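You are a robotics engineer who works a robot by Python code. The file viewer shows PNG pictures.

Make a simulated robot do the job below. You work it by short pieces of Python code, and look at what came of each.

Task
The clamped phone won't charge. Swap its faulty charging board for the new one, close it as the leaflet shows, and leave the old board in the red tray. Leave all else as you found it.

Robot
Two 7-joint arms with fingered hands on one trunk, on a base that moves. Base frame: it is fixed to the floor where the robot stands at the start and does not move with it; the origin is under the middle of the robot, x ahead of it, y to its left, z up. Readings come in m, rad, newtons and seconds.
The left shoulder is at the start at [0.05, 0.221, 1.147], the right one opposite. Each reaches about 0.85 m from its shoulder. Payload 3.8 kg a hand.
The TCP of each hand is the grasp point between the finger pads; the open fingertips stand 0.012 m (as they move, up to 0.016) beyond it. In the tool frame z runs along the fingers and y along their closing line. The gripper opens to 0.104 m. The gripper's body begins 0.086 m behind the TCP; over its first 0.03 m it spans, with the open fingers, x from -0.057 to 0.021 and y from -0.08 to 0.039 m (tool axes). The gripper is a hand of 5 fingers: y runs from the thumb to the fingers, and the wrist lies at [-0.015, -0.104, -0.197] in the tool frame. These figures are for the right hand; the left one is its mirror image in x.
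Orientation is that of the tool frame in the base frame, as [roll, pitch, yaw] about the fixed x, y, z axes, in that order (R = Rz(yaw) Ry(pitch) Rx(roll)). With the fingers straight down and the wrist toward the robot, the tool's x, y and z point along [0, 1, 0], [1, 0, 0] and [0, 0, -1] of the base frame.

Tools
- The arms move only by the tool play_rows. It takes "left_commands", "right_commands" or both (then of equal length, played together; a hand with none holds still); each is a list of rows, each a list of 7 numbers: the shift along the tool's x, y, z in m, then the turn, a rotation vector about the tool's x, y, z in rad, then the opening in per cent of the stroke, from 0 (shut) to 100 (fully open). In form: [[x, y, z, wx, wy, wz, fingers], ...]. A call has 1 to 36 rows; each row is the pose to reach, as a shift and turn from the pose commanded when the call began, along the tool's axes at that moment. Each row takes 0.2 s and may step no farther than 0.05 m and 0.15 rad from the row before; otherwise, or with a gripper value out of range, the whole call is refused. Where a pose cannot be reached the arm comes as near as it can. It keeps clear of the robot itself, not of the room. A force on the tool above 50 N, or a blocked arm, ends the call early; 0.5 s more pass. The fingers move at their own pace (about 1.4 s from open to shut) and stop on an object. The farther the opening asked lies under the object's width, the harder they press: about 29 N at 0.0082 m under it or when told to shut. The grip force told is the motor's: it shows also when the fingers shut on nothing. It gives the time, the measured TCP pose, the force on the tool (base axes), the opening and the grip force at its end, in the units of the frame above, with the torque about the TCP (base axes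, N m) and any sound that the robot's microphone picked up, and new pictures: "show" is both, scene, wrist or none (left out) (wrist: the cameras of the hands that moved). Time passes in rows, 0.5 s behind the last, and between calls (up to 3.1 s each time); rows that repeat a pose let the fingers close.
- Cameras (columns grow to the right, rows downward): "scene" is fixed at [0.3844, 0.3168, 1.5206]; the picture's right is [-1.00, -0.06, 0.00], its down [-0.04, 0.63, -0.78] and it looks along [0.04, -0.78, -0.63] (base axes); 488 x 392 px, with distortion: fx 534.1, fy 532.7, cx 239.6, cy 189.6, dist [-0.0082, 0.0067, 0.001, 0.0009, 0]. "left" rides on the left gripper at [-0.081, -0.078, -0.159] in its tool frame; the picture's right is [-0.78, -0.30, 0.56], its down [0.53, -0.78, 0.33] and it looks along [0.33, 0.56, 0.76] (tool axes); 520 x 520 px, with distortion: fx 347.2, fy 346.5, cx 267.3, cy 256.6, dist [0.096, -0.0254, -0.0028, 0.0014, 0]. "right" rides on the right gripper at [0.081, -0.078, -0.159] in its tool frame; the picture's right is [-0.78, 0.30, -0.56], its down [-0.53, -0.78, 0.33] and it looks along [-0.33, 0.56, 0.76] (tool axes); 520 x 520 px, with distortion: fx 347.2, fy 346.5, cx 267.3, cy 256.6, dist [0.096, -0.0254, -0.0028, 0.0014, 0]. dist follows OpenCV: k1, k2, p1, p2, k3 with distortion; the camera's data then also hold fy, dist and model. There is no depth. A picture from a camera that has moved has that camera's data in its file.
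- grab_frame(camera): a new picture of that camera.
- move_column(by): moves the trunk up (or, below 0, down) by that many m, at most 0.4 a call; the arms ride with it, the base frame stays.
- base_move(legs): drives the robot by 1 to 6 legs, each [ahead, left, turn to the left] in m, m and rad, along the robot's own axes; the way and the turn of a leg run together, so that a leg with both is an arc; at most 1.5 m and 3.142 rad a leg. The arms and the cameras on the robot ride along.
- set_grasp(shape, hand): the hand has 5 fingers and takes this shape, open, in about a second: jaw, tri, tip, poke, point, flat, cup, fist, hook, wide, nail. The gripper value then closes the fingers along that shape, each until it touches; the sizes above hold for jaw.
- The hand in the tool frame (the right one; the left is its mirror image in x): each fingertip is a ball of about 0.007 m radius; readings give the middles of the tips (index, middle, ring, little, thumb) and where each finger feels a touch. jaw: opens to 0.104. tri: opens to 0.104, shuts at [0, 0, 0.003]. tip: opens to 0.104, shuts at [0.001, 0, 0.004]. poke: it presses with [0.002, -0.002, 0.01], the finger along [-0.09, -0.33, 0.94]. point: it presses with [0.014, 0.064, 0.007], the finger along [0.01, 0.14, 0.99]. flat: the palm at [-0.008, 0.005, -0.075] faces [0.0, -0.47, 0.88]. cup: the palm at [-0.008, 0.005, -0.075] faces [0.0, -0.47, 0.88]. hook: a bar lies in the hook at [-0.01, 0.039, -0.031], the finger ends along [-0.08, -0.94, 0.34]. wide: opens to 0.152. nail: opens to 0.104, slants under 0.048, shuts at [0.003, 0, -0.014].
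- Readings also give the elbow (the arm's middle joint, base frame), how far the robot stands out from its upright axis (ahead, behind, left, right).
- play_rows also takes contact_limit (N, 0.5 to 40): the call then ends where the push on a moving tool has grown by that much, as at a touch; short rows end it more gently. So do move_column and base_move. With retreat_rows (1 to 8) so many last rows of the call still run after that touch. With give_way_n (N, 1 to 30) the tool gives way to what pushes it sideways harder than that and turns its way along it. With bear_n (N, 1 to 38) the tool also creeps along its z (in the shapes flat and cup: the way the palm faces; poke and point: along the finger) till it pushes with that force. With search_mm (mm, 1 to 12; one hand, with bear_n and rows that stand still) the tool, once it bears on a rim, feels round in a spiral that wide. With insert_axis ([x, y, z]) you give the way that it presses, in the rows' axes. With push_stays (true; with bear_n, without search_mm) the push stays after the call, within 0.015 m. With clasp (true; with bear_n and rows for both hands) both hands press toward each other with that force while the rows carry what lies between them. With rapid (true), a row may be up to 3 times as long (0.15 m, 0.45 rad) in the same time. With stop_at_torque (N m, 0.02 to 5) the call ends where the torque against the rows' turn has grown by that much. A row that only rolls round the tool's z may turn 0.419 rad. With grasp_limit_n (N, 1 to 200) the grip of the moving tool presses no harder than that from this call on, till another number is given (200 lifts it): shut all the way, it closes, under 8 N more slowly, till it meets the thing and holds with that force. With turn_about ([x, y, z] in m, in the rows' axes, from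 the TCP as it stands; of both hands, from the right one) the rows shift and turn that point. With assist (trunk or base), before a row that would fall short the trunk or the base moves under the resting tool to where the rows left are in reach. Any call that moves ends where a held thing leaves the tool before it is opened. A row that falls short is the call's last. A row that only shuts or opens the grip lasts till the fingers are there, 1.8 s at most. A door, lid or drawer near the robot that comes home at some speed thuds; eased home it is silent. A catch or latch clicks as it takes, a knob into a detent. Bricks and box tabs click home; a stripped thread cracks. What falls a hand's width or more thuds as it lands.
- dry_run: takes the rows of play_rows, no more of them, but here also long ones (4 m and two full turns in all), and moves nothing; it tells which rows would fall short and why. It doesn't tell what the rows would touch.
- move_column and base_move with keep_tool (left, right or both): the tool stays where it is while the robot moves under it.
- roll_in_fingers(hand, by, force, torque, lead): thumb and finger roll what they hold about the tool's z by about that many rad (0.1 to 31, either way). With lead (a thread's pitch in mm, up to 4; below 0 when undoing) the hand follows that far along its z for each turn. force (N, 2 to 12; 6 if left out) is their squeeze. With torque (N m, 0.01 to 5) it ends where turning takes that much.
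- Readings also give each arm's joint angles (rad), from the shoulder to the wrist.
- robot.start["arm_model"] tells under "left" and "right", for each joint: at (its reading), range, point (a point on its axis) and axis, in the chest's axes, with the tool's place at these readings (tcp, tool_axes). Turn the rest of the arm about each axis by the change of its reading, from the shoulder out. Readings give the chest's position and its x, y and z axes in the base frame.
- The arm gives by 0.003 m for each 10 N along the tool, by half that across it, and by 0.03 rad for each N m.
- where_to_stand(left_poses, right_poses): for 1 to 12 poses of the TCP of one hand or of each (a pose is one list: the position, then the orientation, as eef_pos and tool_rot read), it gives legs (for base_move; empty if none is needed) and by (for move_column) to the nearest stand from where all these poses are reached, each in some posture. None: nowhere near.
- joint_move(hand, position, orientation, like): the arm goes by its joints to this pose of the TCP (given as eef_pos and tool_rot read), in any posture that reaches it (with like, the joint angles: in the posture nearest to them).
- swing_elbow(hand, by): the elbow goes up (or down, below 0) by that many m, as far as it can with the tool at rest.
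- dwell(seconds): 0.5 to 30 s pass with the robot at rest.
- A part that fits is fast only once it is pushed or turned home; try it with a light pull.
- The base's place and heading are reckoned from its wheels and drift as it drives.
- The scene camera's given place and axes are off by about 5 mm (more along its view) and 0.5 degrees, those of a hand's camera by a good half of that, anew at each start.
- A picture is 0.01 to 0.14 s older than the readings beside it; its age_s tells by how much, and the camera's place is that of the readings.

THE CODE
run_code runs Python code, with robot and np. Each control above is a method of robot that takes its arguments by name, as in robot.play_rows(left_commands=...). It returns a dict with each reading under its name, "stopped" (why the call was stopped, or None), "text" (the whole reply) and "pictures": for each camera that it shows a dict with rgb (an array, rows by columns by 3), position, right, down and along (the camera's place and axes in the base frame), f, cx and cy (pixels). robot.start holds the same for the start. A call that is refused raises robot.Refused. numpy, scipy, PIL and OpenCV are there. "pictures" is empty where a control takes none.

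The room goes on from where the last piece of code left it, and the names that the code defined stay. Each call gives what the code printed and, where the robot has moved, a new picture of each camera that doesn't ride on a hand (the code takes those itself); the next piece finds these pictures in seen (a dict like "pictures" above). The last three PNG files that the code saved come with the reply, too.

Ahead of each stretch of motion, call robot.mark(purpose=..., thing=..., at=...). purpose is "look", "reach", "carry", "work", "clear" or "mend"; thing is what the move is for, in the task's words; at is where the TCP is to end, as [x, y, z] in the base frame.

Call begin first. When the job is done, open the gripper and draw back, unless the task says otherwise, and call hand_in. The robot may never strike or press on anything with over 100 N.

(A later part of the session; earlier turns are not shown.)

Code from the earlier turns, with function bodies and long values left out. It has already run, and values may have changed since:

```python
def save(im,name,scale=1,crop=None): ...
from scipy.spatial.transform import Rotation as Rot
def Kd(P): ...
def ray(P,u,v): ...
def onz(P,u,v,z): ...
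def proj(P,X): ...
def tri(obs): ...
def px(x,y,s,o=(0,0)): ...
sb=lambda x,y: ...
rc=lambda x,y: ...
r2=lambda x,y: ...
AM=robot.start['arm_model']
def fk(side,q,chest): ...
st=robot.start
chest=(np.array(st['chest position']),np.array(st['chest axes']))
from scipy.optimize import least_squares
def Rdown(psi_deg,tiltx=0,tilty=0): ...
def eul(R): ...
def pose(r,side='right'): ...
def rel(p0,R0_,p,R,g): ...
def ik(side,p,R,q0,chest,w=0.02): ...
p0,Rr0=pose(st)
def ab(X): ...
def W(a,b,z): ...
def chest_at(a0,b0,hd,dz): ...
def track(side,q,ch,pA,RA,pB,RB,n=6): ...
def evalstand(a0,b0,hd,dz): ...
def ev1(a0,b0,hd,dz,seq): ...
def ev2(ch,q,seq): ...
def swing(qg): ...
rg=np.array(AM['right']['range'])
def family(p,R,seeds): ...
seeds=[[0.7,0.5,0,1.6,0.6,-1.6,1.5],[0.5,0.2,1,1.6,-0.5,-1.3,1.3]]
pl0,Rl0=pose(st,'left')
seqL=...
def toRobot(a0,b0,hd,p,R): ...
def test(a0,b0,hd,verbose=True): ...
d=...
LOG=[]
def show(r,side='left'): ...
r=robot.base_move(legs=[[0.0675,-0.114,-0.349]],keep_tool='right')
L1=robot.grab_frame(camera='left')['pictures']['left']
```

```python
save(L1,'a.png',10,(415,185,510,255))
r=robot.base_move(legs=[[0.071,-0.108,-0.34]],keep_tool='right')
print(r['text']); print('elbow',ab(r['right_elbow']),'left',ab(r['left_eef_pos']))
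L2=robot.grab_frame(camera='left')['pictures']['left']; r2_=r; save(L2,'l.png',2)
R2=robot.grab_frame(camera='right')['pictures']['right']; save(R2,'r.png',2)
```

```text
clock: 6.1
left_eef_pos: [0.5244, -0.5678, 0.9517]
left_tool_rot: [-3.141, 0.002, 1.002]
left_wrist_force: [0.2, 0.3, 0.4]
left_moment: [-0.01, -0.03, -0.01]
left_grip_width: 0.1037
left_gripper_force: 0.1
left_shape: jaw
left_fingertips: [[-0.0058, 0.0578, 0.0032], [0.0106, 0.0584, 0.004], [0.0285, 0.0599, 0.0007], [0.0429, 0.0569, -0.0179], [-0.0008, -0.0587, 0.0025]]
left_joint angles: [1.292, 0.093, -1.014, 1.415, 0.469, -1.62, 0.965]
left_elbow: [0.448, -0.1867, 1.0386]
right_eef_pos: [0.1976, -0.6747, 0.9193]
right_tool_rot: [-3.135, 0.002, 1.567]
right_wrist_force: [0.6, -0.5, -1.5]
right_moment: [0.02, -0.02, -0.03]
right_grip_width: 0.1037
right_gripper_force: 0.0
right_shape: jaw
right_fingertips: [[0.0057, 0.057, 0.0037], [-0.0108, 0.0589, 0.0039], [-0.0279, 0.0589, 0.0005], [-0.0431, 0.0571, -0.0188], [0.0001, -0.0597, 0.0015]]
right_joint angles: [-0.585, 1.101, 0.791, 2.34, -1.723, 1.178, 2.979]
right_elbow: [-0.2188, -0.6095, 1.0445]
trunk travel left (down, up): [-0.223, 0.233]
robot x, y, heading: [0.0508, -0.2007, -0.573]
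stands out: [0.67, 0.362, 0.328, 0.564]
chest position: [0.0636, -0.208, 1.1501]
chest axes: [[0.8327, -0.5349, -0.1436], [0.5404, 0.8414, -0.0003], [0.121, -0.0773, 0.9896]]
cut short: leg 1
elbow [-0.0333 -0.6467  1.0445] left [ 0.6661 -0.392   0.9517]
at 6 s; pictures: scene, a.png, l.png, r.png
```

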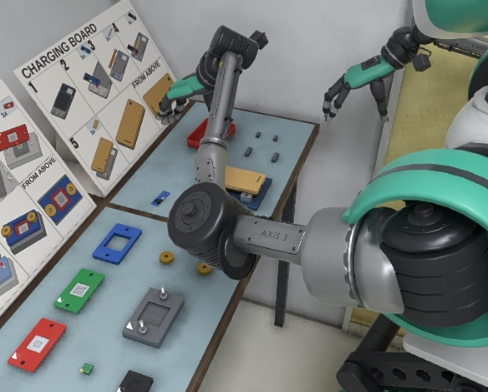

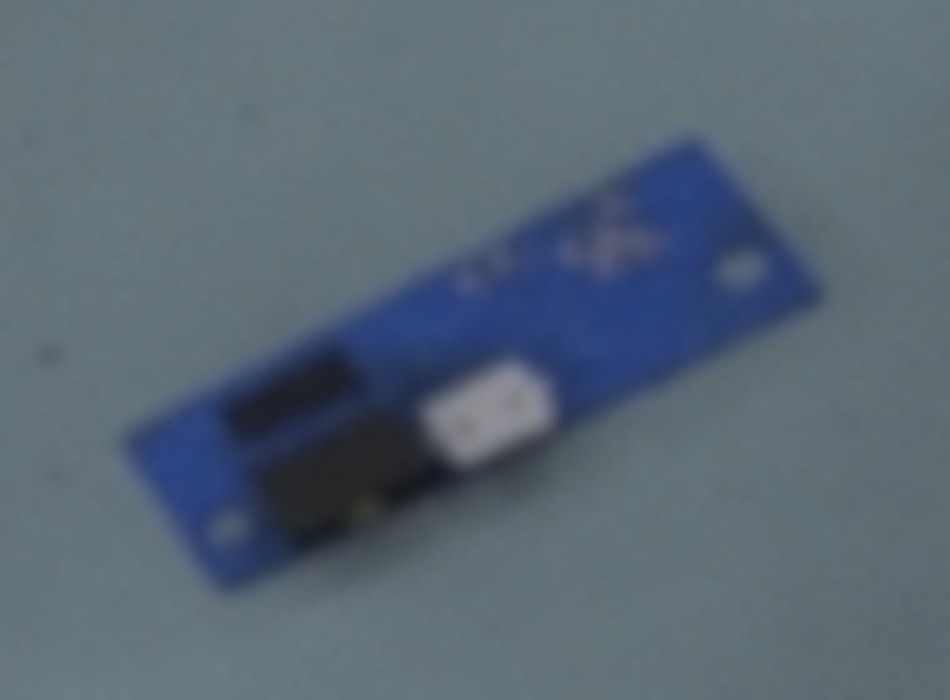

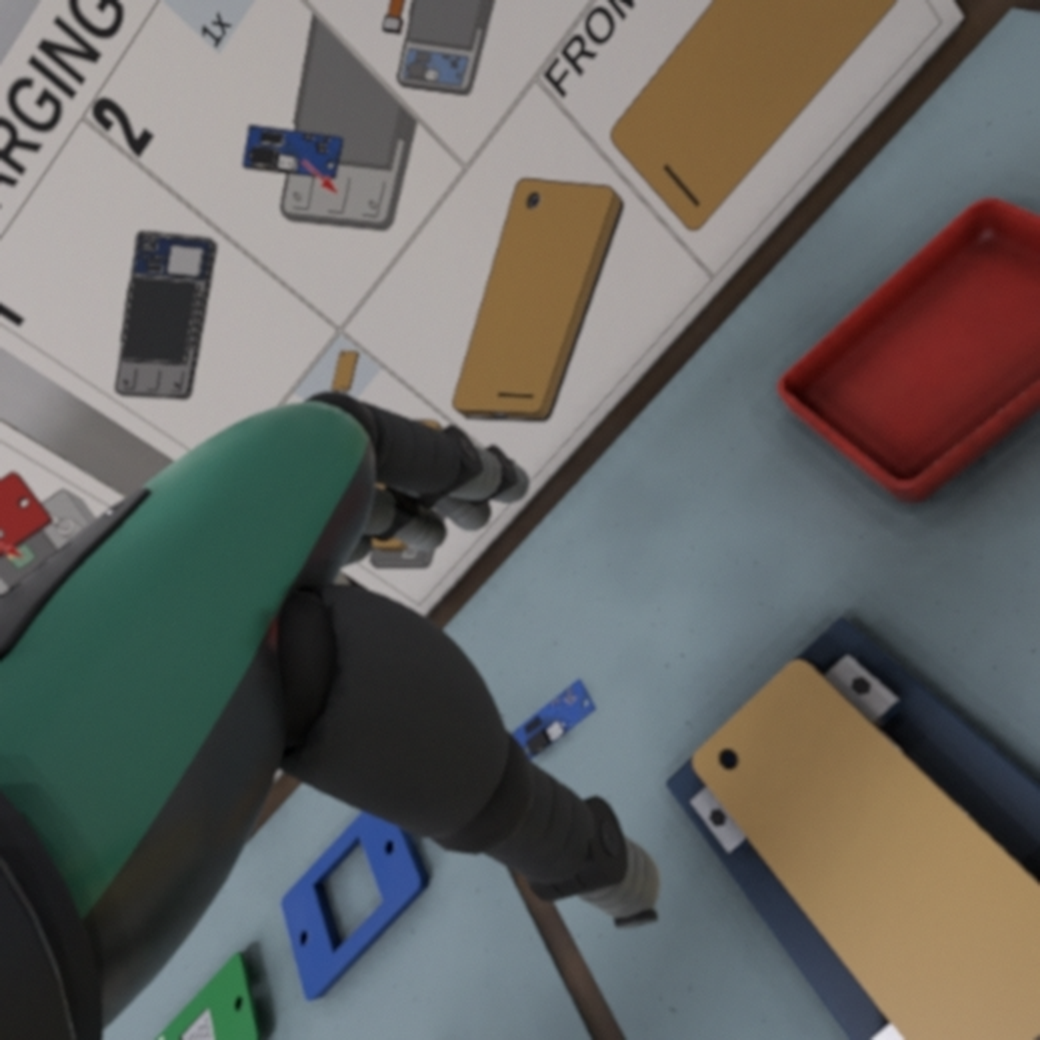

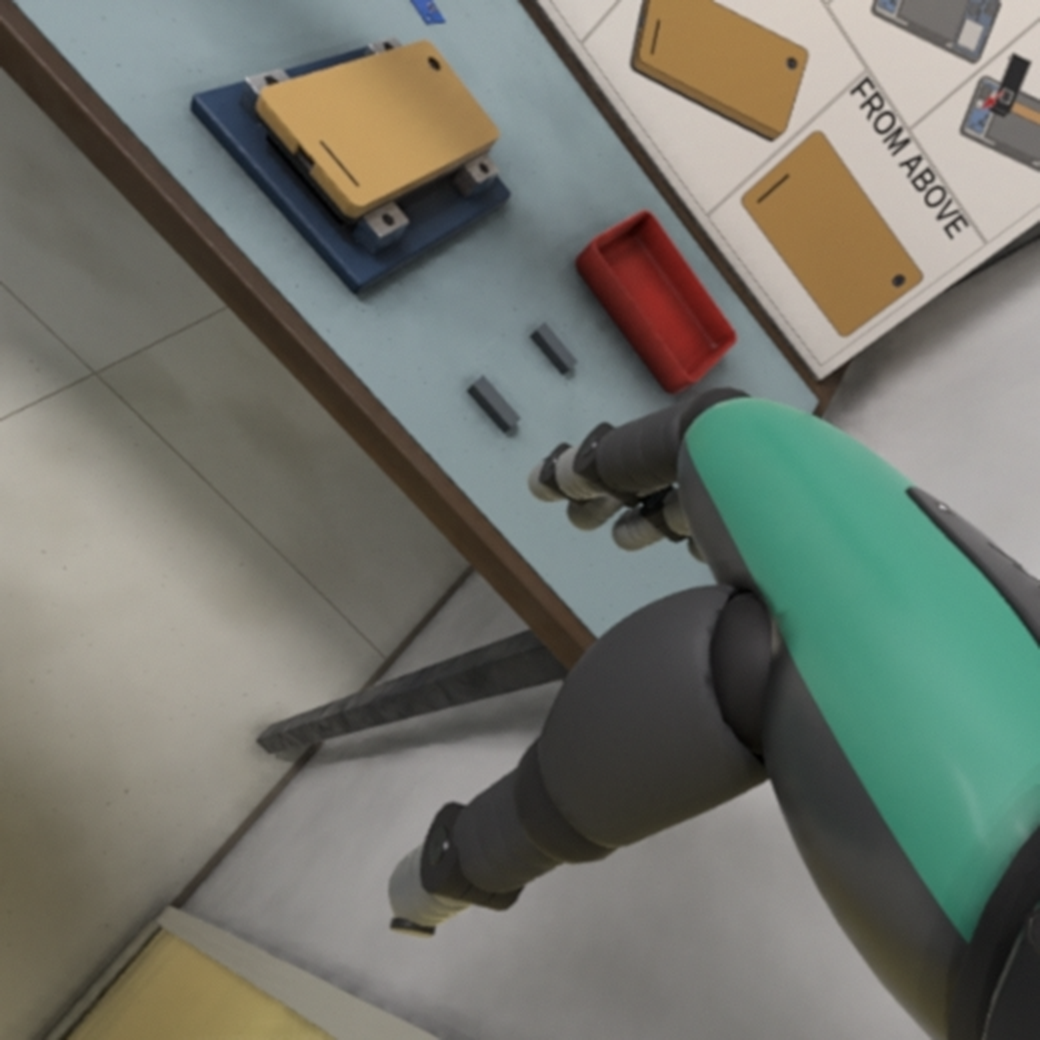

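```python
cur=r
pl,Rl=pose(cur)
for a,b,z,psi in seqL+[(0.69,-0.555,0.825,-70),(0.69,-0.555,0.825,-90)]:
    d=robot.dry_run(left_commands=[rel(pl,Rl,W(a,b,z),Rdown(psi),100)]); print((a,b,psi),d['text'].split('\n')[0][:300])
save(L2,'a.png',6,(40,0,260,210))
save(R2,'b.png',10,(420,0,520,100))
```

```text
(0.583, -0.41, -107) left hand would fall short: row 1 (row 1: the arm is stretched; short by 0.136 m and 0.942 rad; no clear posture reaches the last pose from here; it does with the base 0.3 m ahead and 0.0 to the left; with assist the robot looks for a place from which the rows are in reach)
(0.583, -0.41, -107) left hand would fall short: row 1 (row 1: the arm is stretched; short by 0.143 m and 0.942 rad; no clear posture reaches the last pose from here; it does with the base 0.2 m ahead and 0.0 to the left and the trunk moved by -0.15; with assist the robot looks for a place from which the rows are in rea
(0.583, -0.3, -107) left hand would fall short: row 1 (row 1: the arm is stretched; short by 0.195 m and 0.995 rad; no clear posture reaches the last pose from here; it does with the base 0.3 m ahead and 0.0 to the left; with assist the robot looks for a place from which the rows are in reach)
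(0.54, -0.41, -17) left hand would fall short: row 1 (row 1: the arm is stretched; short by 0.051 m and 0.07 rad; the last pose is in reach with the trunk moved by -0.1 m; with assist the robot looks for a place from which the rows are in reach)
(0.587, -0.62, -107) left hand would fall short: row 1 (row 1: the arm is stretched; short by 0.118 m and 0.96 rad; no clear posture reaches the last pose from here; it does with the base 0.3 m ahead and 0.0 to the left; with assist the robot looks for a place from which the rows are in reach)
(0.585, -0.41, -107) left hand would fall short: row 1 (row 1: the arm is stretched; short by 0.145 m and 0.942 rad; no clear posture reaches the last pose from here; it does with the base 0.2 m ahead and 0.0 to the left and the trunk moved by -0.15; with assist the robot looks for a place from which the rows are in rea
(0.575, -0.545, -107) left hand would fall short: row 1 (row 1: the arm is stretched; short by 0.109 m and 0.925 rad; no clear posture reaches the last pose from here; it does with the base 0.2 m ahead and 0.0 to the left and the trunk moved by -0.15; with assist the robot looks for a place from which the rows are in rea
(0.54, -0.41, -17) left hand would fall short: row 1 (row 1: the arm is stretched; short by 0.051 m and 0.07 rad; the last pose is in reach with the trunk moved by -0.1 m; with assist the robot looks for a place from which the rows are in reach)
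(0.7, -0.565, -50) left hand would fall short: row 1 (row 1: the arm is stretched; short by 0.203 m and 0.524 rad; no clear posture reaches the last pose from here; it does with the base 0.3 m ahead and 0.0 to the left; with assist the robot looks for a place from which the rows are in reach)
(0.705, -0.33, -24) left hand would fall short: row 1 (row 1: the arm is stretched; short by 0.255 m and 0.244 rad; no clear posture reaches the last pose from here; it does with the base 0.2 m ahead and 0.0 to the left and the trunk moved by -0.15; with assist the robot looks for a place from which the rows are in rea
(0.69, -0.555, -70) left hand would fall short: row 1 (row 1: the arm is stretched; short by 0.196 m and 0.75 rad; no clear posture reaches the last pose from here; it does with the base 0.3 m ahead and 0.0 to the left; with assist the robot looks for a place from which the rows are in reach)
(0.69, -0.555, -90) left hand would fall short: row 1 (row 1: the arm is stretched; short by 0.201 m and 0.977 rad; no clear posture reaches the last pose from here; it does with the base 0.3 m ahead and 0.0 to the left and the trunk moved by -0.15; with assist the robot looks for a place from which the rows are in rea
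at 6 s; pictures: scene, a.png, b.png
```

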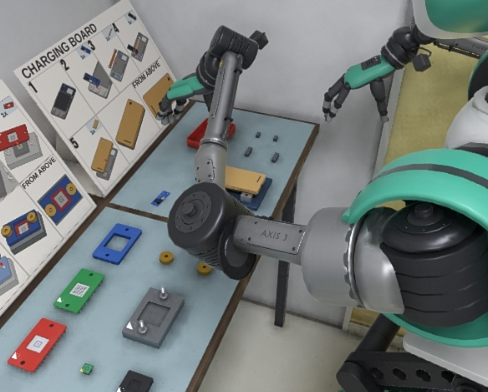

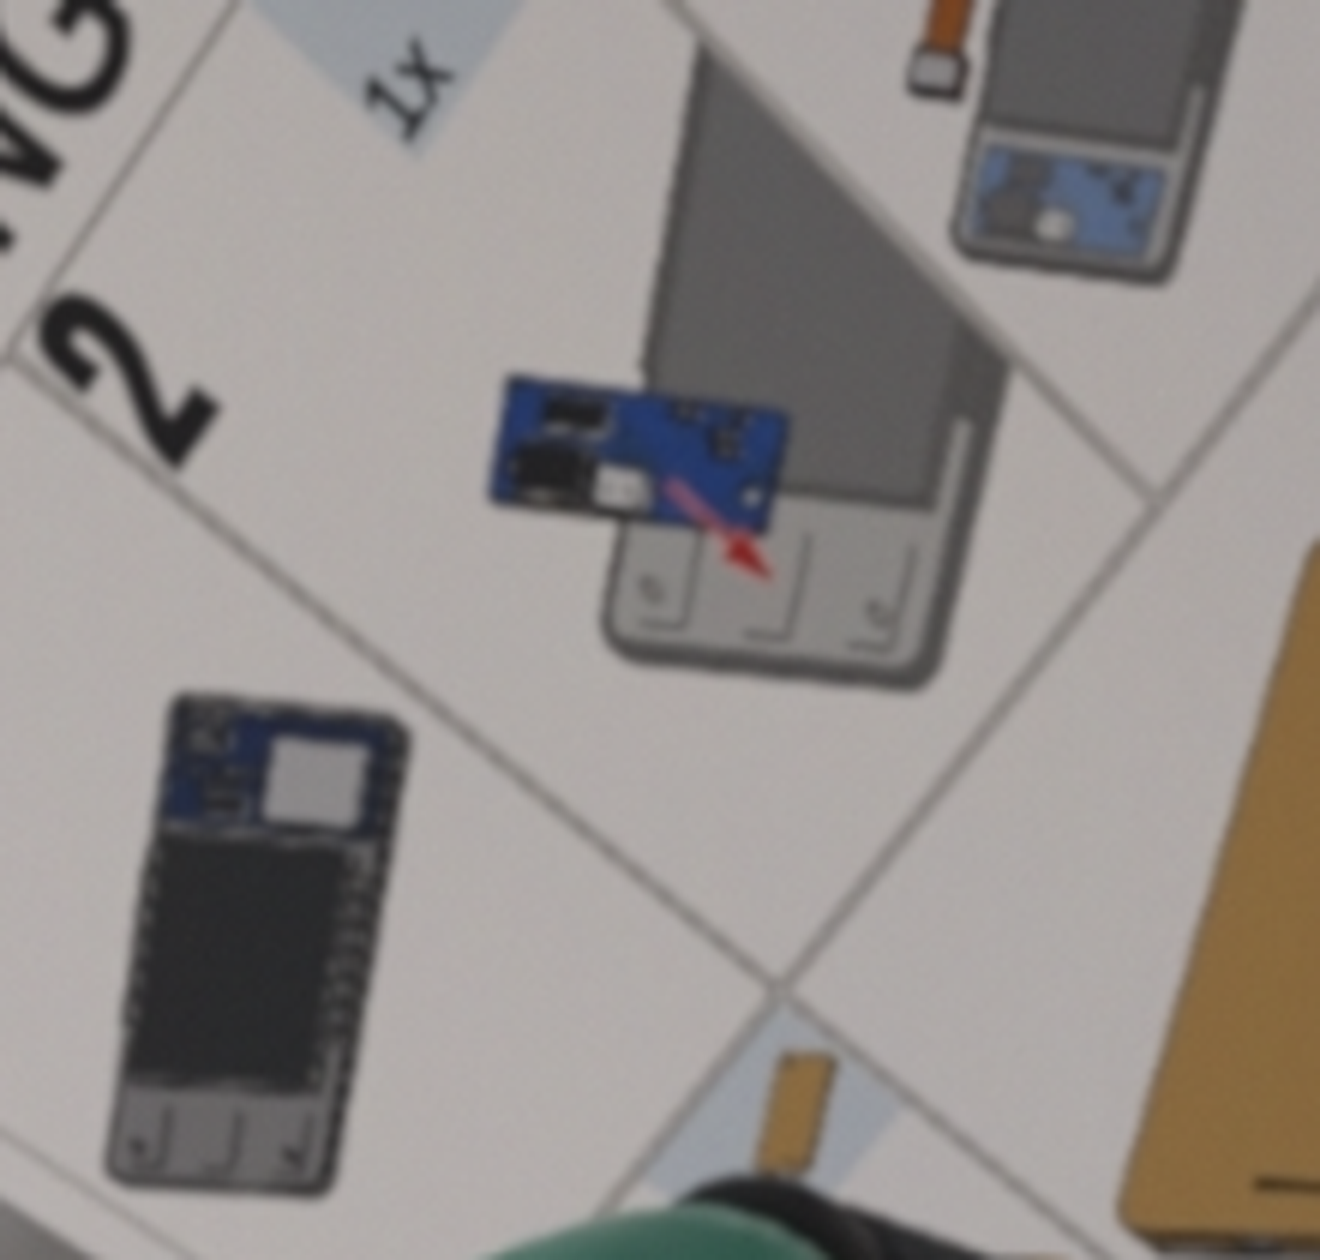

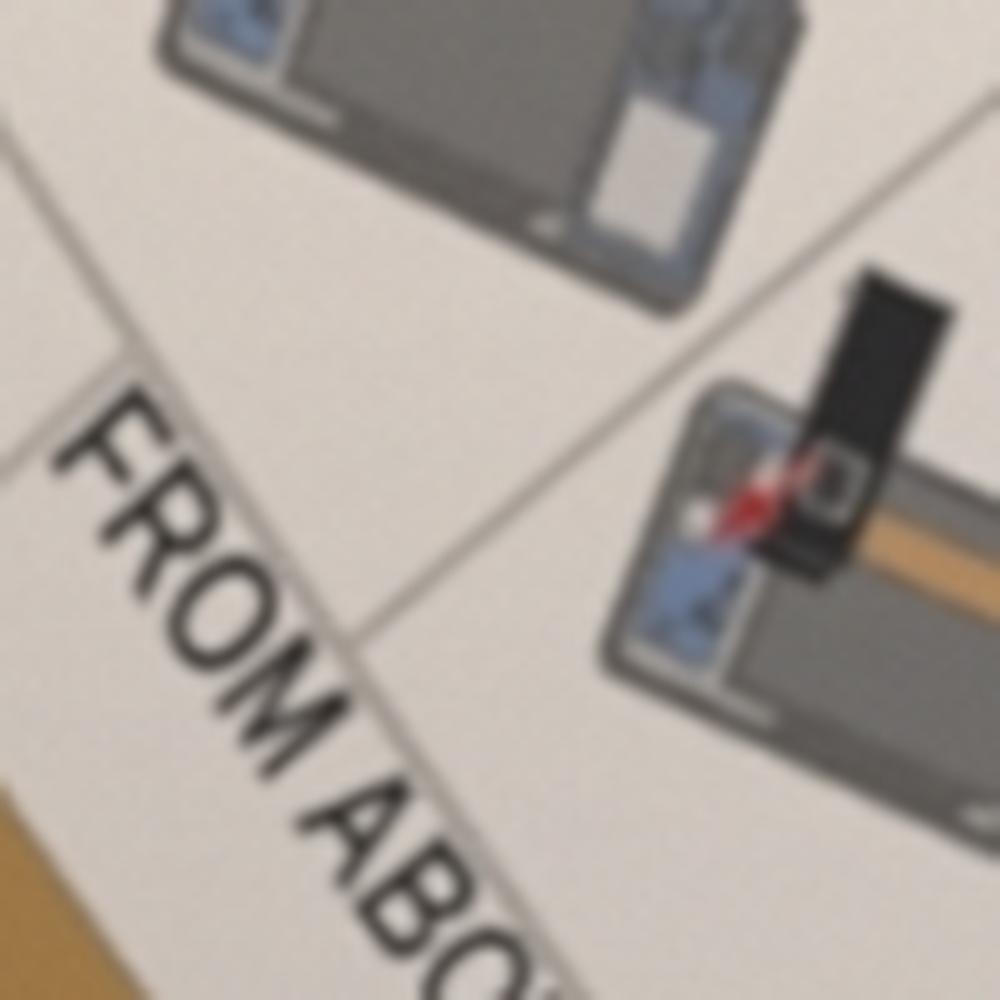

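```python
def pose(r,side='left'): return np.array(r[side+'_eef_pos']),Rot.from_euler('xyz',r[side+'_tool_rot']).as_matrix()
pl,Rl=pose(cur)
for a,b,z,psi in seqL+[(0.69,-0.555,0.825,-70),(0.69,-0.555,0.825,-90),(0.587,-0.62,0.86,-107)]:
    d=robot.dry_run(left_commands=[rel(pl,Rl,W(a,b,z),Rdown(psi),100)]); print((a,b,psi),d['text'].split('\n')[0][:300])
```

```text
(0.583, -0.41, -107) every row is in reach
(0.583, -0.41, -107) every row is in reach
(0.583, -0.3, -107) every row is in reach
(0.54, -0.41, -17) every row is in reach
(0.587, -0.62, -107) left hand would fall short: row 1 (row 1: joint 2 at its end (1 is at the shoulder); short by 0.06 m and 0.279 rad; the last pose is in reach with the trunk moved by -0.2 m; with assist the robot looks for a place from which the rows are in reach)
(0.585, -0.41, -107) every row is in reach
(0.575, -0.545, -107) every row is in reach
(0.54, -0.41, -17) every row is in reach
(0.7, -0.565, -50) left hand would fall short: row 1 (row 1: joint 2 at its end (1 is at the shoulder); short by 0.059 m and 0.07 rad; the last pose is in reach with the trunk moved by -0.15 m; with assist the robot looks for a place from which the rows are in reach)
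(0.705, -0.33, -24) every row is in reach
(0.69, -0.555, -70) left hand would fall short: row 1 (row 1: joint 2 at its end (1 is at the shoulder); short by 0.04 m and 0.122 rad; the last pose is in reach with the trunk moved by -0.1 m; with assist the robot looks for a place from which the rows are in reach)
(0.69, -0.555, -90) left hand would fall short: row 1 (row 1: joint 2 at its end (1 is at the shoulder); short by 0.046 m and 0.209 rad; the last pose is in reach with the trunk moved by -0.1 m; with assist the robot looks for a place from which the rows are in reach)
(0.587, -0.62, -107) left hand would fall short: row 1 (row 1: joint 2 at its end (1 is at the shoulder); short by 0.052 m and 0.262 rad; no clear posture reaches the last pose from here; it does with the base 0.071 m ahead and -0.071 to the left; with assist the robot looks for a place from which the rows are in reach)
at 6 s; pictures: scene
```

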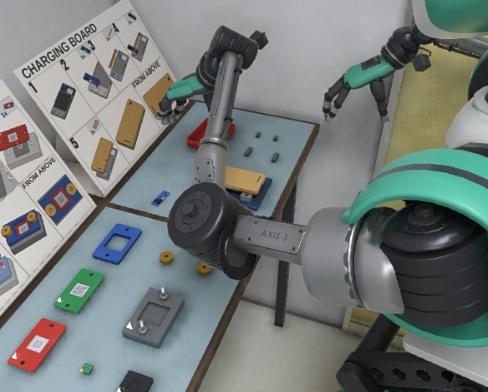

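```python
chF,RzF=chest_at(0.135,-0.225,-42,0)
def famR(p,R,ch,q0):
    res=[]
    for q2 in np.arange(0.1,1.3,0.2):
        def f(x):
            q=np.insert(x,1,q2); a_,Bm,_=fk('right',q,ch)
            return np.r_[(a_-p)*10,Rot.from_matrix(Bm@R.T).as_rotvec()]
        s=least_squares(f,np.delete(q0,1)); q=np.insert(s.x,1,q2)
        if s.cost<1e-8: print('   ',q.round(2),'marg %.2f'%np.minimum(q-rg[:,0],rg[:,1]-q).min(),'elbow',ab(fk('right',q,ch)[2][3]).round(2),'wrist',ab(fk('right',q,ch)[2][5]).round(2))
q0=np.array([0,0.7,0.3,2.2,-2.0,1.6,2.6])
for (a,b,z,psi,tx) in [(0.39,-0.56,0.90,0,0),(0.39,-0.56,0.88,15,0),(0.39,-0.56,0.90,15,-15),(0.33,-0.55,0.8,10,0),(0.25,-0.55,0.7,0,0)]:
    print(a,b,z,psi,tx); famR(W(a,b,z),Rdown(psi,tx),chF,q0)
```

```text
0.39 -0.56 0.9 0 0
    [ 0.15  0.1   0.21  2.46 -2.49  1.95  2.64] marg 0.05 elbow [ 0.1  -0.49  0.86] wrist [ 0.29 -0.6   1.1 ]
    [ 0.11  0.3   0.17  2.46 -2.35  1.83  2.78] marg 0.06 elbow [ 0.07 -0.53  0.87] wrist [ 0.29 -0.6   1.1 ]
    [ 0.07  0.5   0.14  2.46 -2.23  1.69  2.91] marg 0.06 elbow [ 0.04 -0.58  0.89] wrist [ 0.29 -0.6   1.1 ]
    [ 0.04  0.7   0.11  2.46 -2.13  1.54  3.01] marg -0.01 elbow [ 0.01 -0.62  0.92] wrist [ 0.29 -0.6   1.1 ]
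    [ 0.02  0.9   0.09  2.46 -2.05  1.38  3.11] marg -0.10 elbow [-0.   -0.65  0.96] wrist [ 0.29 -0.6   1.1 ]
    [-0.01  1.1   0.07  2.46 -1.98  1.22  3.19] marg -0.18 elbow [-0.01 -0.68  1.01] wrist [ 0.29 -0.6   1.1 ]
0.39 -0.56 0.88 15 0
    [ 0.16  0.1   0.23  2.35 -2.37  1.99  2.4 ] marg 0.02 elbow [ 0.11 -0.49  0.86] wrist [ 0.31 -0.63  1.08]
    [ 0.12  0.3   0.18  2.35 -2.22  1.85  2.53] marg 0.16 elbow [ 0.07 -0.54  0.87] wrist [ 0.31 -0.63  1.08]
    [ 0.09  0.5   0.13  2.35 -2.09  1.7   2.63] marg 0.16 elbow [ 0.04 -0.58  0.89] wrist [ 0.31 -0.63  1.08]
    [ 0.06  0.7   0.09  2.35 -1.99  1.53  2.72] marg 0.16 elbow [ 0.02 -0.62  0.92] wrist [ 0.31 -0.63  1.08]
    [ 0.04  0.9   0.05  2.35 -1.89  1.36  2.78] marg 0.16 elbow [ 0.   -0.66  0.96] wrist [ 0.31 -0.63  1.08]
    [ 0.03  1.1  -0.01  2.35 -1.81  1.19  2.84] marg 0.16 elbow [-0.01 -0.69  1.01] wrist [ 0.31 -0.63  1.08]
0.39 -0.56 0.9 15 -15
    [ 0.07  0.1   0.39  2.38 -2.08  1.83  2.35] marg 0.14 elbow [ 0.08 -0.48  0.86] wrist [ 0.27 -0.65  1.06]
    [-0.01  0.3   0.35  2.38 -1.96  1.66  2.44] marg 0.14 elbow [ 0.04 -0.52  0.87] wrist [ 0.27 -0.65  1.06]
    [-0.08  0.5   0.32  2.38 -1.86  1.47  2.51] marg 0.14 elbow [-0.   -0.57  0.89] wrist [ 0.27 -0.65  1.06]
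    [-0.16  0.7   0.3   2.38 -1.76  1.29  2.55] marg 0.14 elbow [-0.03 -0.6   0.93] wrist [ 0.27 -0.65  1.06]
    [-0.25  0.9   0.31  2.38 -1.67  1.1   2.58] marg 0.14 elbow [-0.05 -0.64  0.97] wrist [ 0.27 -0.65  1.06]
    [-0.38  1.1   0.36  2.38 -1.57  0.91  2.59] marg 0.14 elbow [-0.06 -0.67  1.03] wrist [ 0.27 -0.65  1.06]
0.33 -0.55 0.8 10 0
    [-0.27  0.1   0.3   2.43 -2.36  1.67  2.27] marg 0.08 elbow [-0.01 -0.44  0.87] wrist [ 0.24 -0.61  1.  ]
    [-0.33  0.3   0.27  2.43 -2.25  1.53  2.39] marg 0.08 elbow [-0.04 -0.49  0.89] wrist [ 0.24 -0.61  1.  ]
    [-0.38  0.5   0.24  2.43 -2.17  1.38  2.51] marg 0.08 elbow [-0.07 -0.53  0.91] wrist [ 0.24 -0.61  1.  ]
    [-0.44  0.7   0.22  2.43 -2.1   1.22  2.61] marg 0.08 elbow [-0.08 -0.58  0.95] wrist [ 0.24 -0.61  1.  ]
    [-0.5   0.9   0.22  2.43 -2.04  1.06  2.71] marg 0.08 elbow [-0.09 -0.62  0.99] wrist [ 0.24 -0.61  1.  ]
    [-0.59  1.1   0.25  2.43 -2.    0.89  2.81] marg 0.08 elbow [-0.08 -0.66  1.03] wrist [ 0.24 -0.61  1.  ]
0.25 -0.55 0.7 0 0
    [-0.69  0.1   0.36  2.34 -2.27  1.18  2.11] marg 0.18 elbow [-0.11 -0.4   0.93] wrist [ 0.15 -0.59  0.9 ]
    [-0.77  0.3   0.31  2.34 -2.22  1.03  2.24] marg 0.18 elbow [-0.13 -0.44  0.95] wrist [ 0.15 -0.59  0.9 ]
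    [-0.83  0.5   0.27  2.34 -2.19  0.87  2.38] marg 0.18 elbow [-0.15 -0.49  0.98] wrist [ 0.15 -0.59  0.9 ]
    [-0.89  0.7   0.25  2.34 -2.2   0.72  2.53] marg 0.18 elbow [-0.15 -0.54  1.01] wrist [ 0.15 -0.59  0.9 ]
    [-0.96  0.9   0.23  2.34 -2.24  0.57  2.72] marg 0.18 elbow [-0.14 -0.59  1.04] wrist [ 0.15 -0.59  0.9 ]
    [-1.06  1.1   0.25  2.34 -2.36  0.43  2.98] marg 0.02 elbow [-0.12 -0.64  1.07] wrist [ 0.15 -0.59  0.9 ]
at 6 s; pictures: none, as the robot has not moved
```

```python
robot.mark(purpose='clear',thing='right elbow, away from the wall',at=list(cur['right_eef_pos']))
r=robot.swing_elbow(hand='right',by=-0.15); print(r['stopped'],r['right_joint angles'],ab(r['right_elbow']),ab(r['right_eef_pos']))
def leg_to(r,a0,b0,hd):
    x,y,h=r['robot x, y, heading']; t=W(a0,b0,0)[:2]-[x,y]; c,s=np.cos(h),np.sin(h)
    d=np.array([c*t[0]+s*t[1],-s*t[0]+c*t[1]]); th_=np.radians(hd)-h
    V=np.array([[np.sin(th_),-(1-np.cos(th_))],[1-np.cos(th_),np.sin(th_)]])/th_
    return [*np.linalg.solve(V,d),th_]
leg=leg_to(r,0.133,-0.232,-41.5); print(leg)
if ab(r['right_elbow'])[1]>-0.6:
    robot.mark(purpose='reach',thing='back cover of the clamped phone',at=list(W(0.65,-0.52,0.952)))
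    r=robot.base_move(legs=[leg],keep_tool='right'); print(r['text']); print('elbow',ab(r['right_elbow']),'left',ab(r['left_eef_pos']))
cur=r
L3=robot.grab_frame(camera='left')['pictures']['left']; r3_=r; save(L3,'l.png',2)
R3=robot.grab_frame(camera='right')['pictures']['right']
```

```text
None [0.033, 0.525, 0.534, 2.34, -2.07, 1.777, 2.779] [ 0.0488 -0.558   0.8986] [ 0.3844 -0.5889  0.9194]
[np.float64(0.04379718699953111), np.float64(-0.04208576217777601), np.float64(-0.15131163957764682)]
clock: 9.8
left_eef_pos: [0.4752, -0.6932, 0.9516]
left_tool_rot: [3.14, 0.001, 0.852]
left_wrist_force: [-0.2, -0.3, 0.0]
left_moment: [0.0, 0.01, 0.01]
left_grip_width: 0.1037
left_gripper_force: 0.1
left_shape: jaw
left_fingertips: [[-0.0058, 0.0578, 0.0032], [0.0106, 0.0584, 0.004], [0.0285, 0.0599, 0.0007], [0.0429, 0.0569, -0.0179], [-0.0008, -0.0587, 0.0025]]
left_joint angles: [1.292, 0.093, -1.014, 1.415, 0.469, -1.618, 0.965]
left_elbow: [0.457, -0.3065, 1.0398]
right_eef_pos: [0.1994, -0.6737, 0.9182]
right_tool_rot: [-3.14, 0.0, 1.57]
right_wrist_force: [0.3, -0.5, -0.3]
right_moment: [0.0, 0.02, -0.04]
right_grip_width: 0.1036
right_gripper_force: 0.1
right_shape: jaw
right_fingertips: [[0.0057, 0.057, 0.0037], [-0.0108, 0.0589, 0.0039], [-0.0279, 0.0589, 0.0005], [-0.0431, 0.0571, -0.0188], [0.0001, -0.0597, 0.0015]]
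right_joint angles: [0.112, 0.529, 0.23, 2.454, -2.145, 1.752, 2.911]
right_elbow: [-0.1276, -0.5896, 0.8963]
trunk travel left (down, up): [-0.223, 0.233]
robot x, y, heading: [0.0625, -0.2615, -0.717]
stands out: [0.67, 0.323, 0.338, 0.447]
chest position: [0.0727, -0.2686, 1.1499]
chest axes: [[0.7445, -0.652, -0.1437], [0.6589, 0.7523, 0.0005], [0.1078, -0.095, 0.9896]]
elbow [ 0.0483 -0.6013  0.8963] left [ 0.6553 -0.5263  0.9516]
at 10 s; pictures: scene, l.png
```

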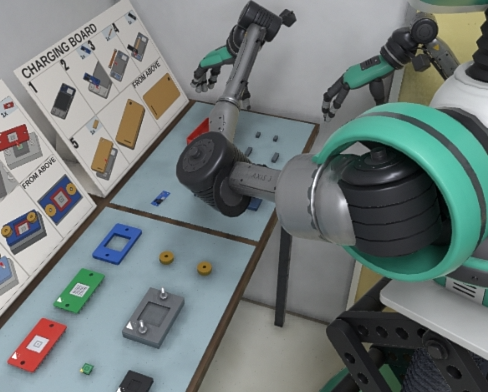

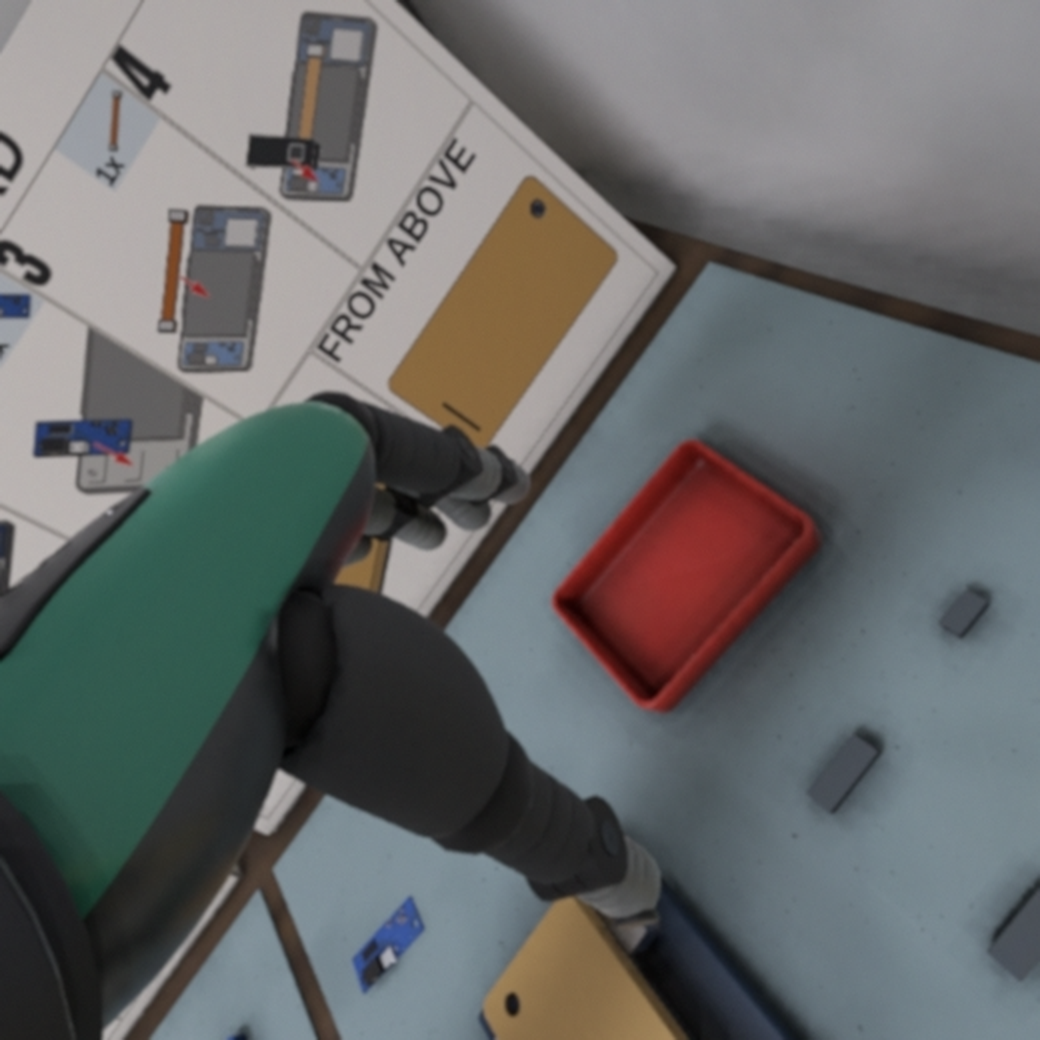

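```python
save(L3,'a.png',6.5,(10,0,200,200))
save(R3,'b.png',6,(85,0,275,160))
save(L3,'c.png',6,(160,400,400,520))
pl,Rl=pose(cur)
for a,b,z,psi in seqL+[(0.587,-0.62,0.86,-107)]:
    d=robot.dry_run(left_commands=[rel(pl,Rl,W(a,b,z),Rdown(psi),100)]); print((a,b,psi),d['text'].split('\n')[0][:300])
```

```text
(0.583, -0.41, -107) every row is in reach
(0.583, -0.41, -107) every row is in reach
(0.583, -0.3, -107) every row is in reach
(0.54, -0.41, -17) every row is in reach
(0.587, -0.62, -107) every row is in reach
(0.585, -0.41, -107) every row is in reach
(0.575, -0.545, -107) every row is in reach
(0.54, -0.41, -17) every row is in reach
(0.7, -0.565, -50) every row is in reach
(0.705, -0.33, -24) every row is in reach
(0.587, -0.62, -107) every row is in reach
at 10 s; pictures: scene, a.png, b.png, c.png
```

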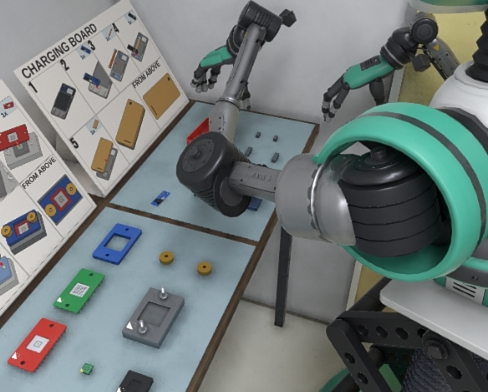

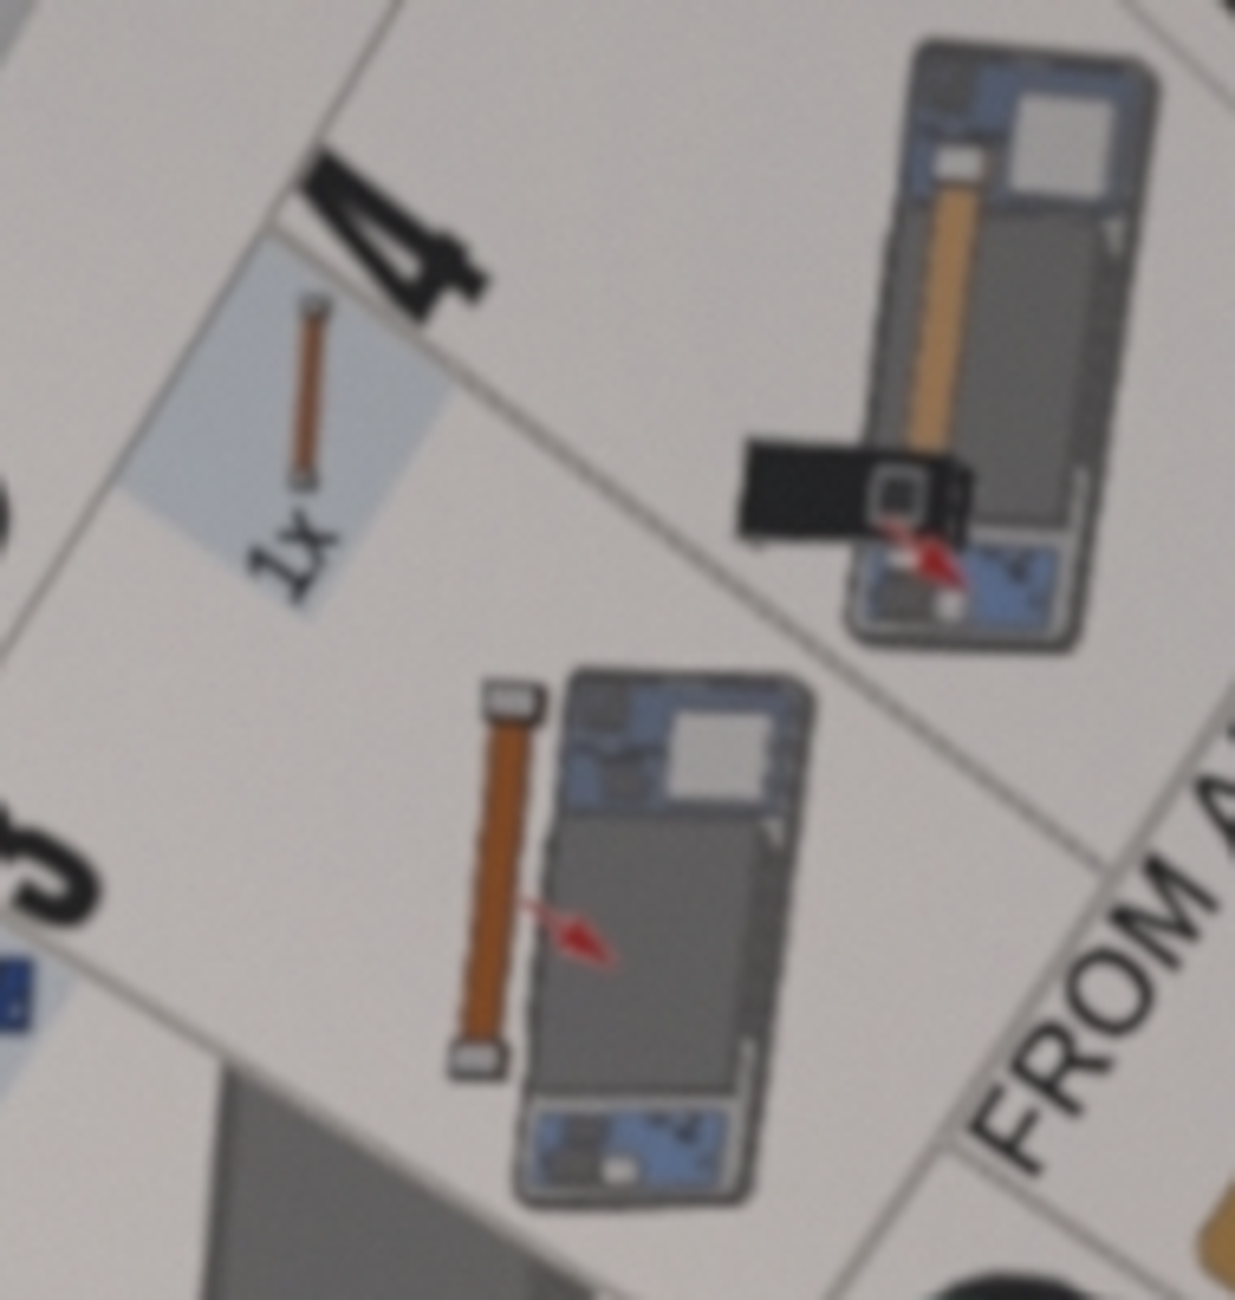

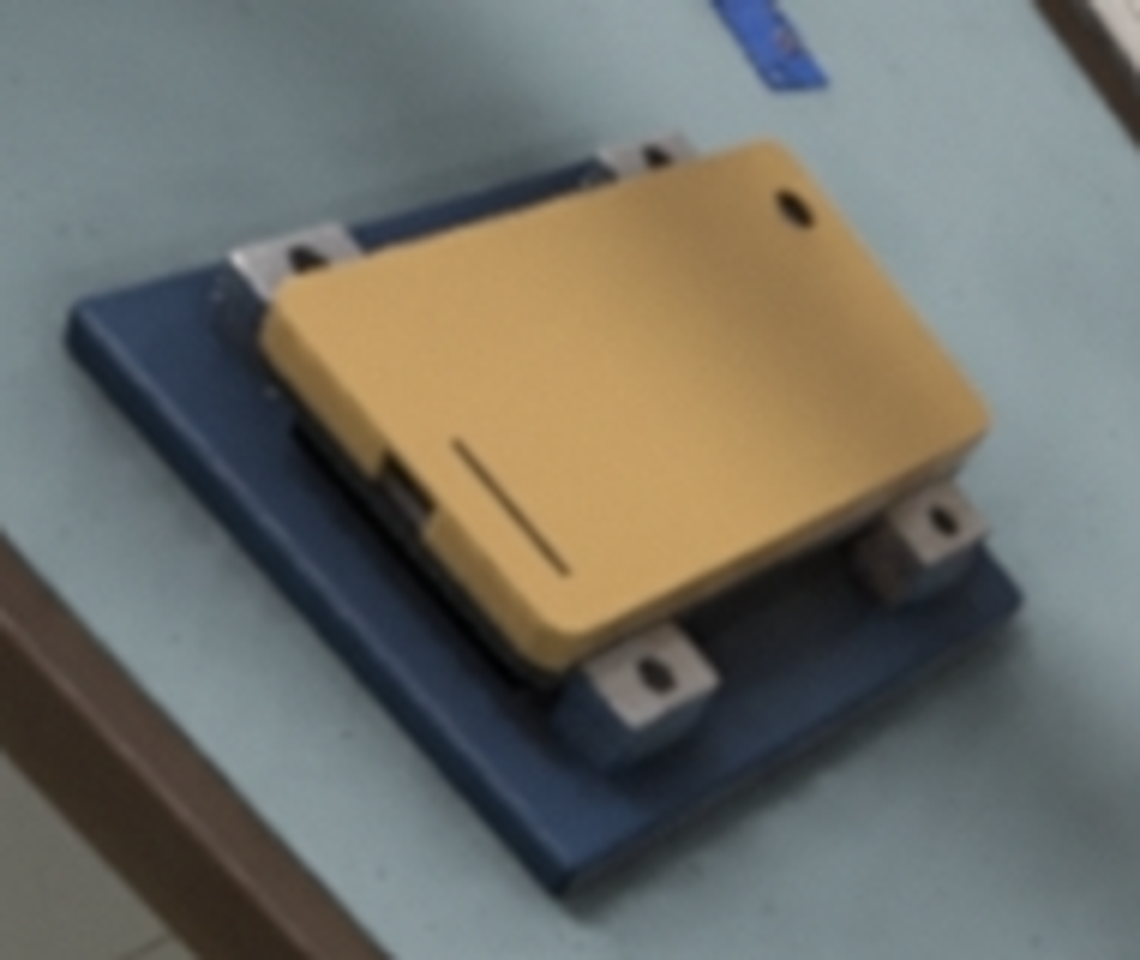

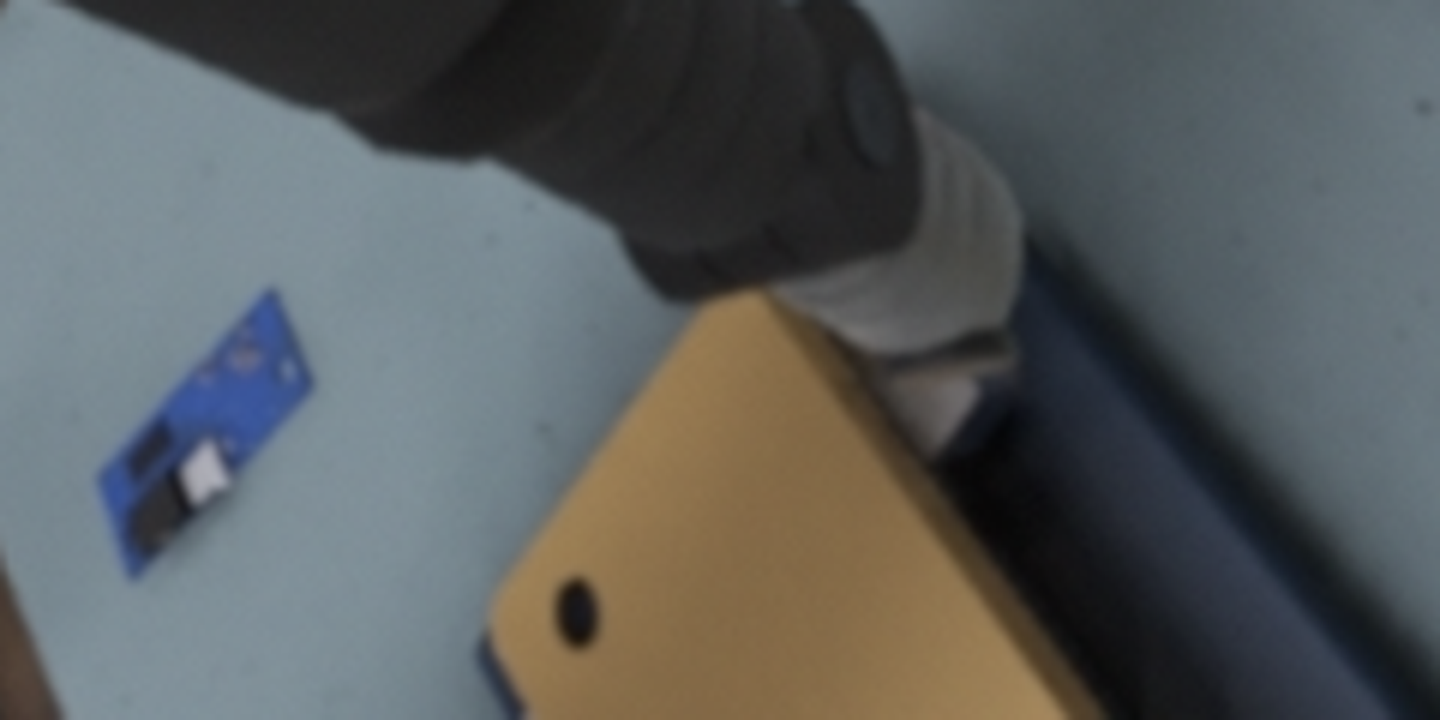

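```python
from scipy.spatial.transform import Slerp
PICS={'L3':(L3,r3_)}
GRIP={'left':100}
def pathrows(wps,g=None,vmax=0.04,wmax=0.135,minrows=2,hold=0,side='left',start=None,ease=True):
    """wps: list of (p,R); rows along the polyline, eased; g: final opening (blended on the way)"""
    pS,RS=start if start is not None else pose(cur,side)
    P=[pS]+[np.array(w[0],float) for w in wps]; Rs=[RS]+[w[1] for w in wps]
    cost=[max(np.linalg.norm(P[i+1]-P[i])/vmax,Rot.from_matrix(Rs[i].T@Rs[i+1]).magnitude()/wmax,1e-6) for i in range(len(wps))]
    T=np.r_[0,np.cumsum(cost)]; sl=Slerp(T,Rot.from_matrix(Rs))
    n=max(minrows,int(np.ceil(T[-1]+(1.2 if ease else 0))))
    wts=np.ones(n)
    if ease and n>=3: wts[0]=0.5; wts[-1]=0.35
    ts=np.cumsum(wts)/wts.sum()*T[-1]
    g0=GRIP[side]; g=g0 if g is None else g
    rows=[]
    for t in ts:
        t=min(t,T[-1]); p=np.array([np.interp(t,T,[x[k] for x in P]) for k in range(3)])
        rows.append(rel(pS,RS,p,sl(t).as_matrix(),g))
    return rows+[rows[-1]]*hold
def play(rows,side='left',**kw):
    global cur
    r=robot.play_rows(**{side+'_commands':[list(map(float,x)) for x in rows]},**kw); cur=r; GRIP[side]=rows[-1][6]; LOG.append(r); show(r,side)
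    extra=[l for l in r['text'].split('\n') if not l.startswith(('clock','left_','right_','trunk','robot x','stands','chest'))]
    if extra: print('   ',extra)
    return r
def go(wps,g=None,side='left',vmax=0.04,minrows=2,hold=0,ease=True,**kw):
    return play(pathrows(wps,g,vmax=vmax,minrows=minrows,hold=hold,side=side,ease=ease),side,**kw)
def snap(name,right=False):
    P=robot.grab_frame(camera='left')['pictures']['left']; PICS[name]=(P,cur)
    if right: PICS[name+'R']=(robot.grab_frame(camera='right')['pictures']['right'],cur)
    return P
lc=lambda x,y:(L3,*px(x,y,6,(160,400))); rb=lambda x,y:(R3,*px(x,y,6,(85,0)))
X,e=tri([lc(577,611),rb(795,208)]); print('hole',ab(X),e)
X2,e=tri([lc(272,287),rb(829,85)]); print('board FR',ab(X2),e)
for n,p in dict(NL=(268,292),NR=(563,642),FR=(996,418),FL=(780,132)).items(): print(n,ab(onz(*rb(*p),X[2])))
robot.mark(purpose='reach',thing='back cover of the clamped phone',at=list(W(0.58,-0.405,0.838)))
cur=robot.set_grasp(shape='tri',hand='left'); print(cur['left_fingertips'])
go([(W(0.58,-0.405,0.905),Rdown(-107))],g=80)
P=snap('hover1',True); save(P,'l.png',2); print(cur['left_fingertips'],cur['left_joint angles'])
```

```text
hole [ 0.6455 -0.3809  0.8322] [0.00019552016325508908, 0.00019552016325509304]
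board FR [ 0.7308 -0.3395  0.7985] [0.0002479841735029571, 0.0002479841735027756]
NL [ 0.5306 -0.369   0.8322]
NR [ 0.5301 -0.4291  0.8322]
FR [ 0.6548 -0.4279  0.8322]
FL [ 0.6559 -0.3681  0.8322]
[[-0.0075, 0.0578, 0.0026], [0.0087, 0.058, 0.0028], [0.0254, -0.0074, -0.0502], [0.0371, -0.0087, -0.0557], [-0.0008, -0.0587, 0.0025]]
t 13.2 stopped None | ab [ 0.5799 -0.4067  0.9056] psi -107.02 z-axis [-0.002 -0.002 -1.   ] | F [-0.2, -0.1, -0.9] M [-0.01, 0.01, 0.01] | w 0.0824 gf 0.1
    ["left joints allow a turn about the tool's z of: [2.793, -2.967]"]
[[-0.0082, 0.049, 0.0048], [0.0086, 0.0491, 0.004], [0.0252, -0.0073, -0.0548], [0.036, -0.0076, -0.0619], [-0.0001, -0.0494, 0.0031]] [1.025, 0.621, -0.892, 1.904, 1.19, -1.29, -0.143]
at 13 s; pictures: scene, l.png
```

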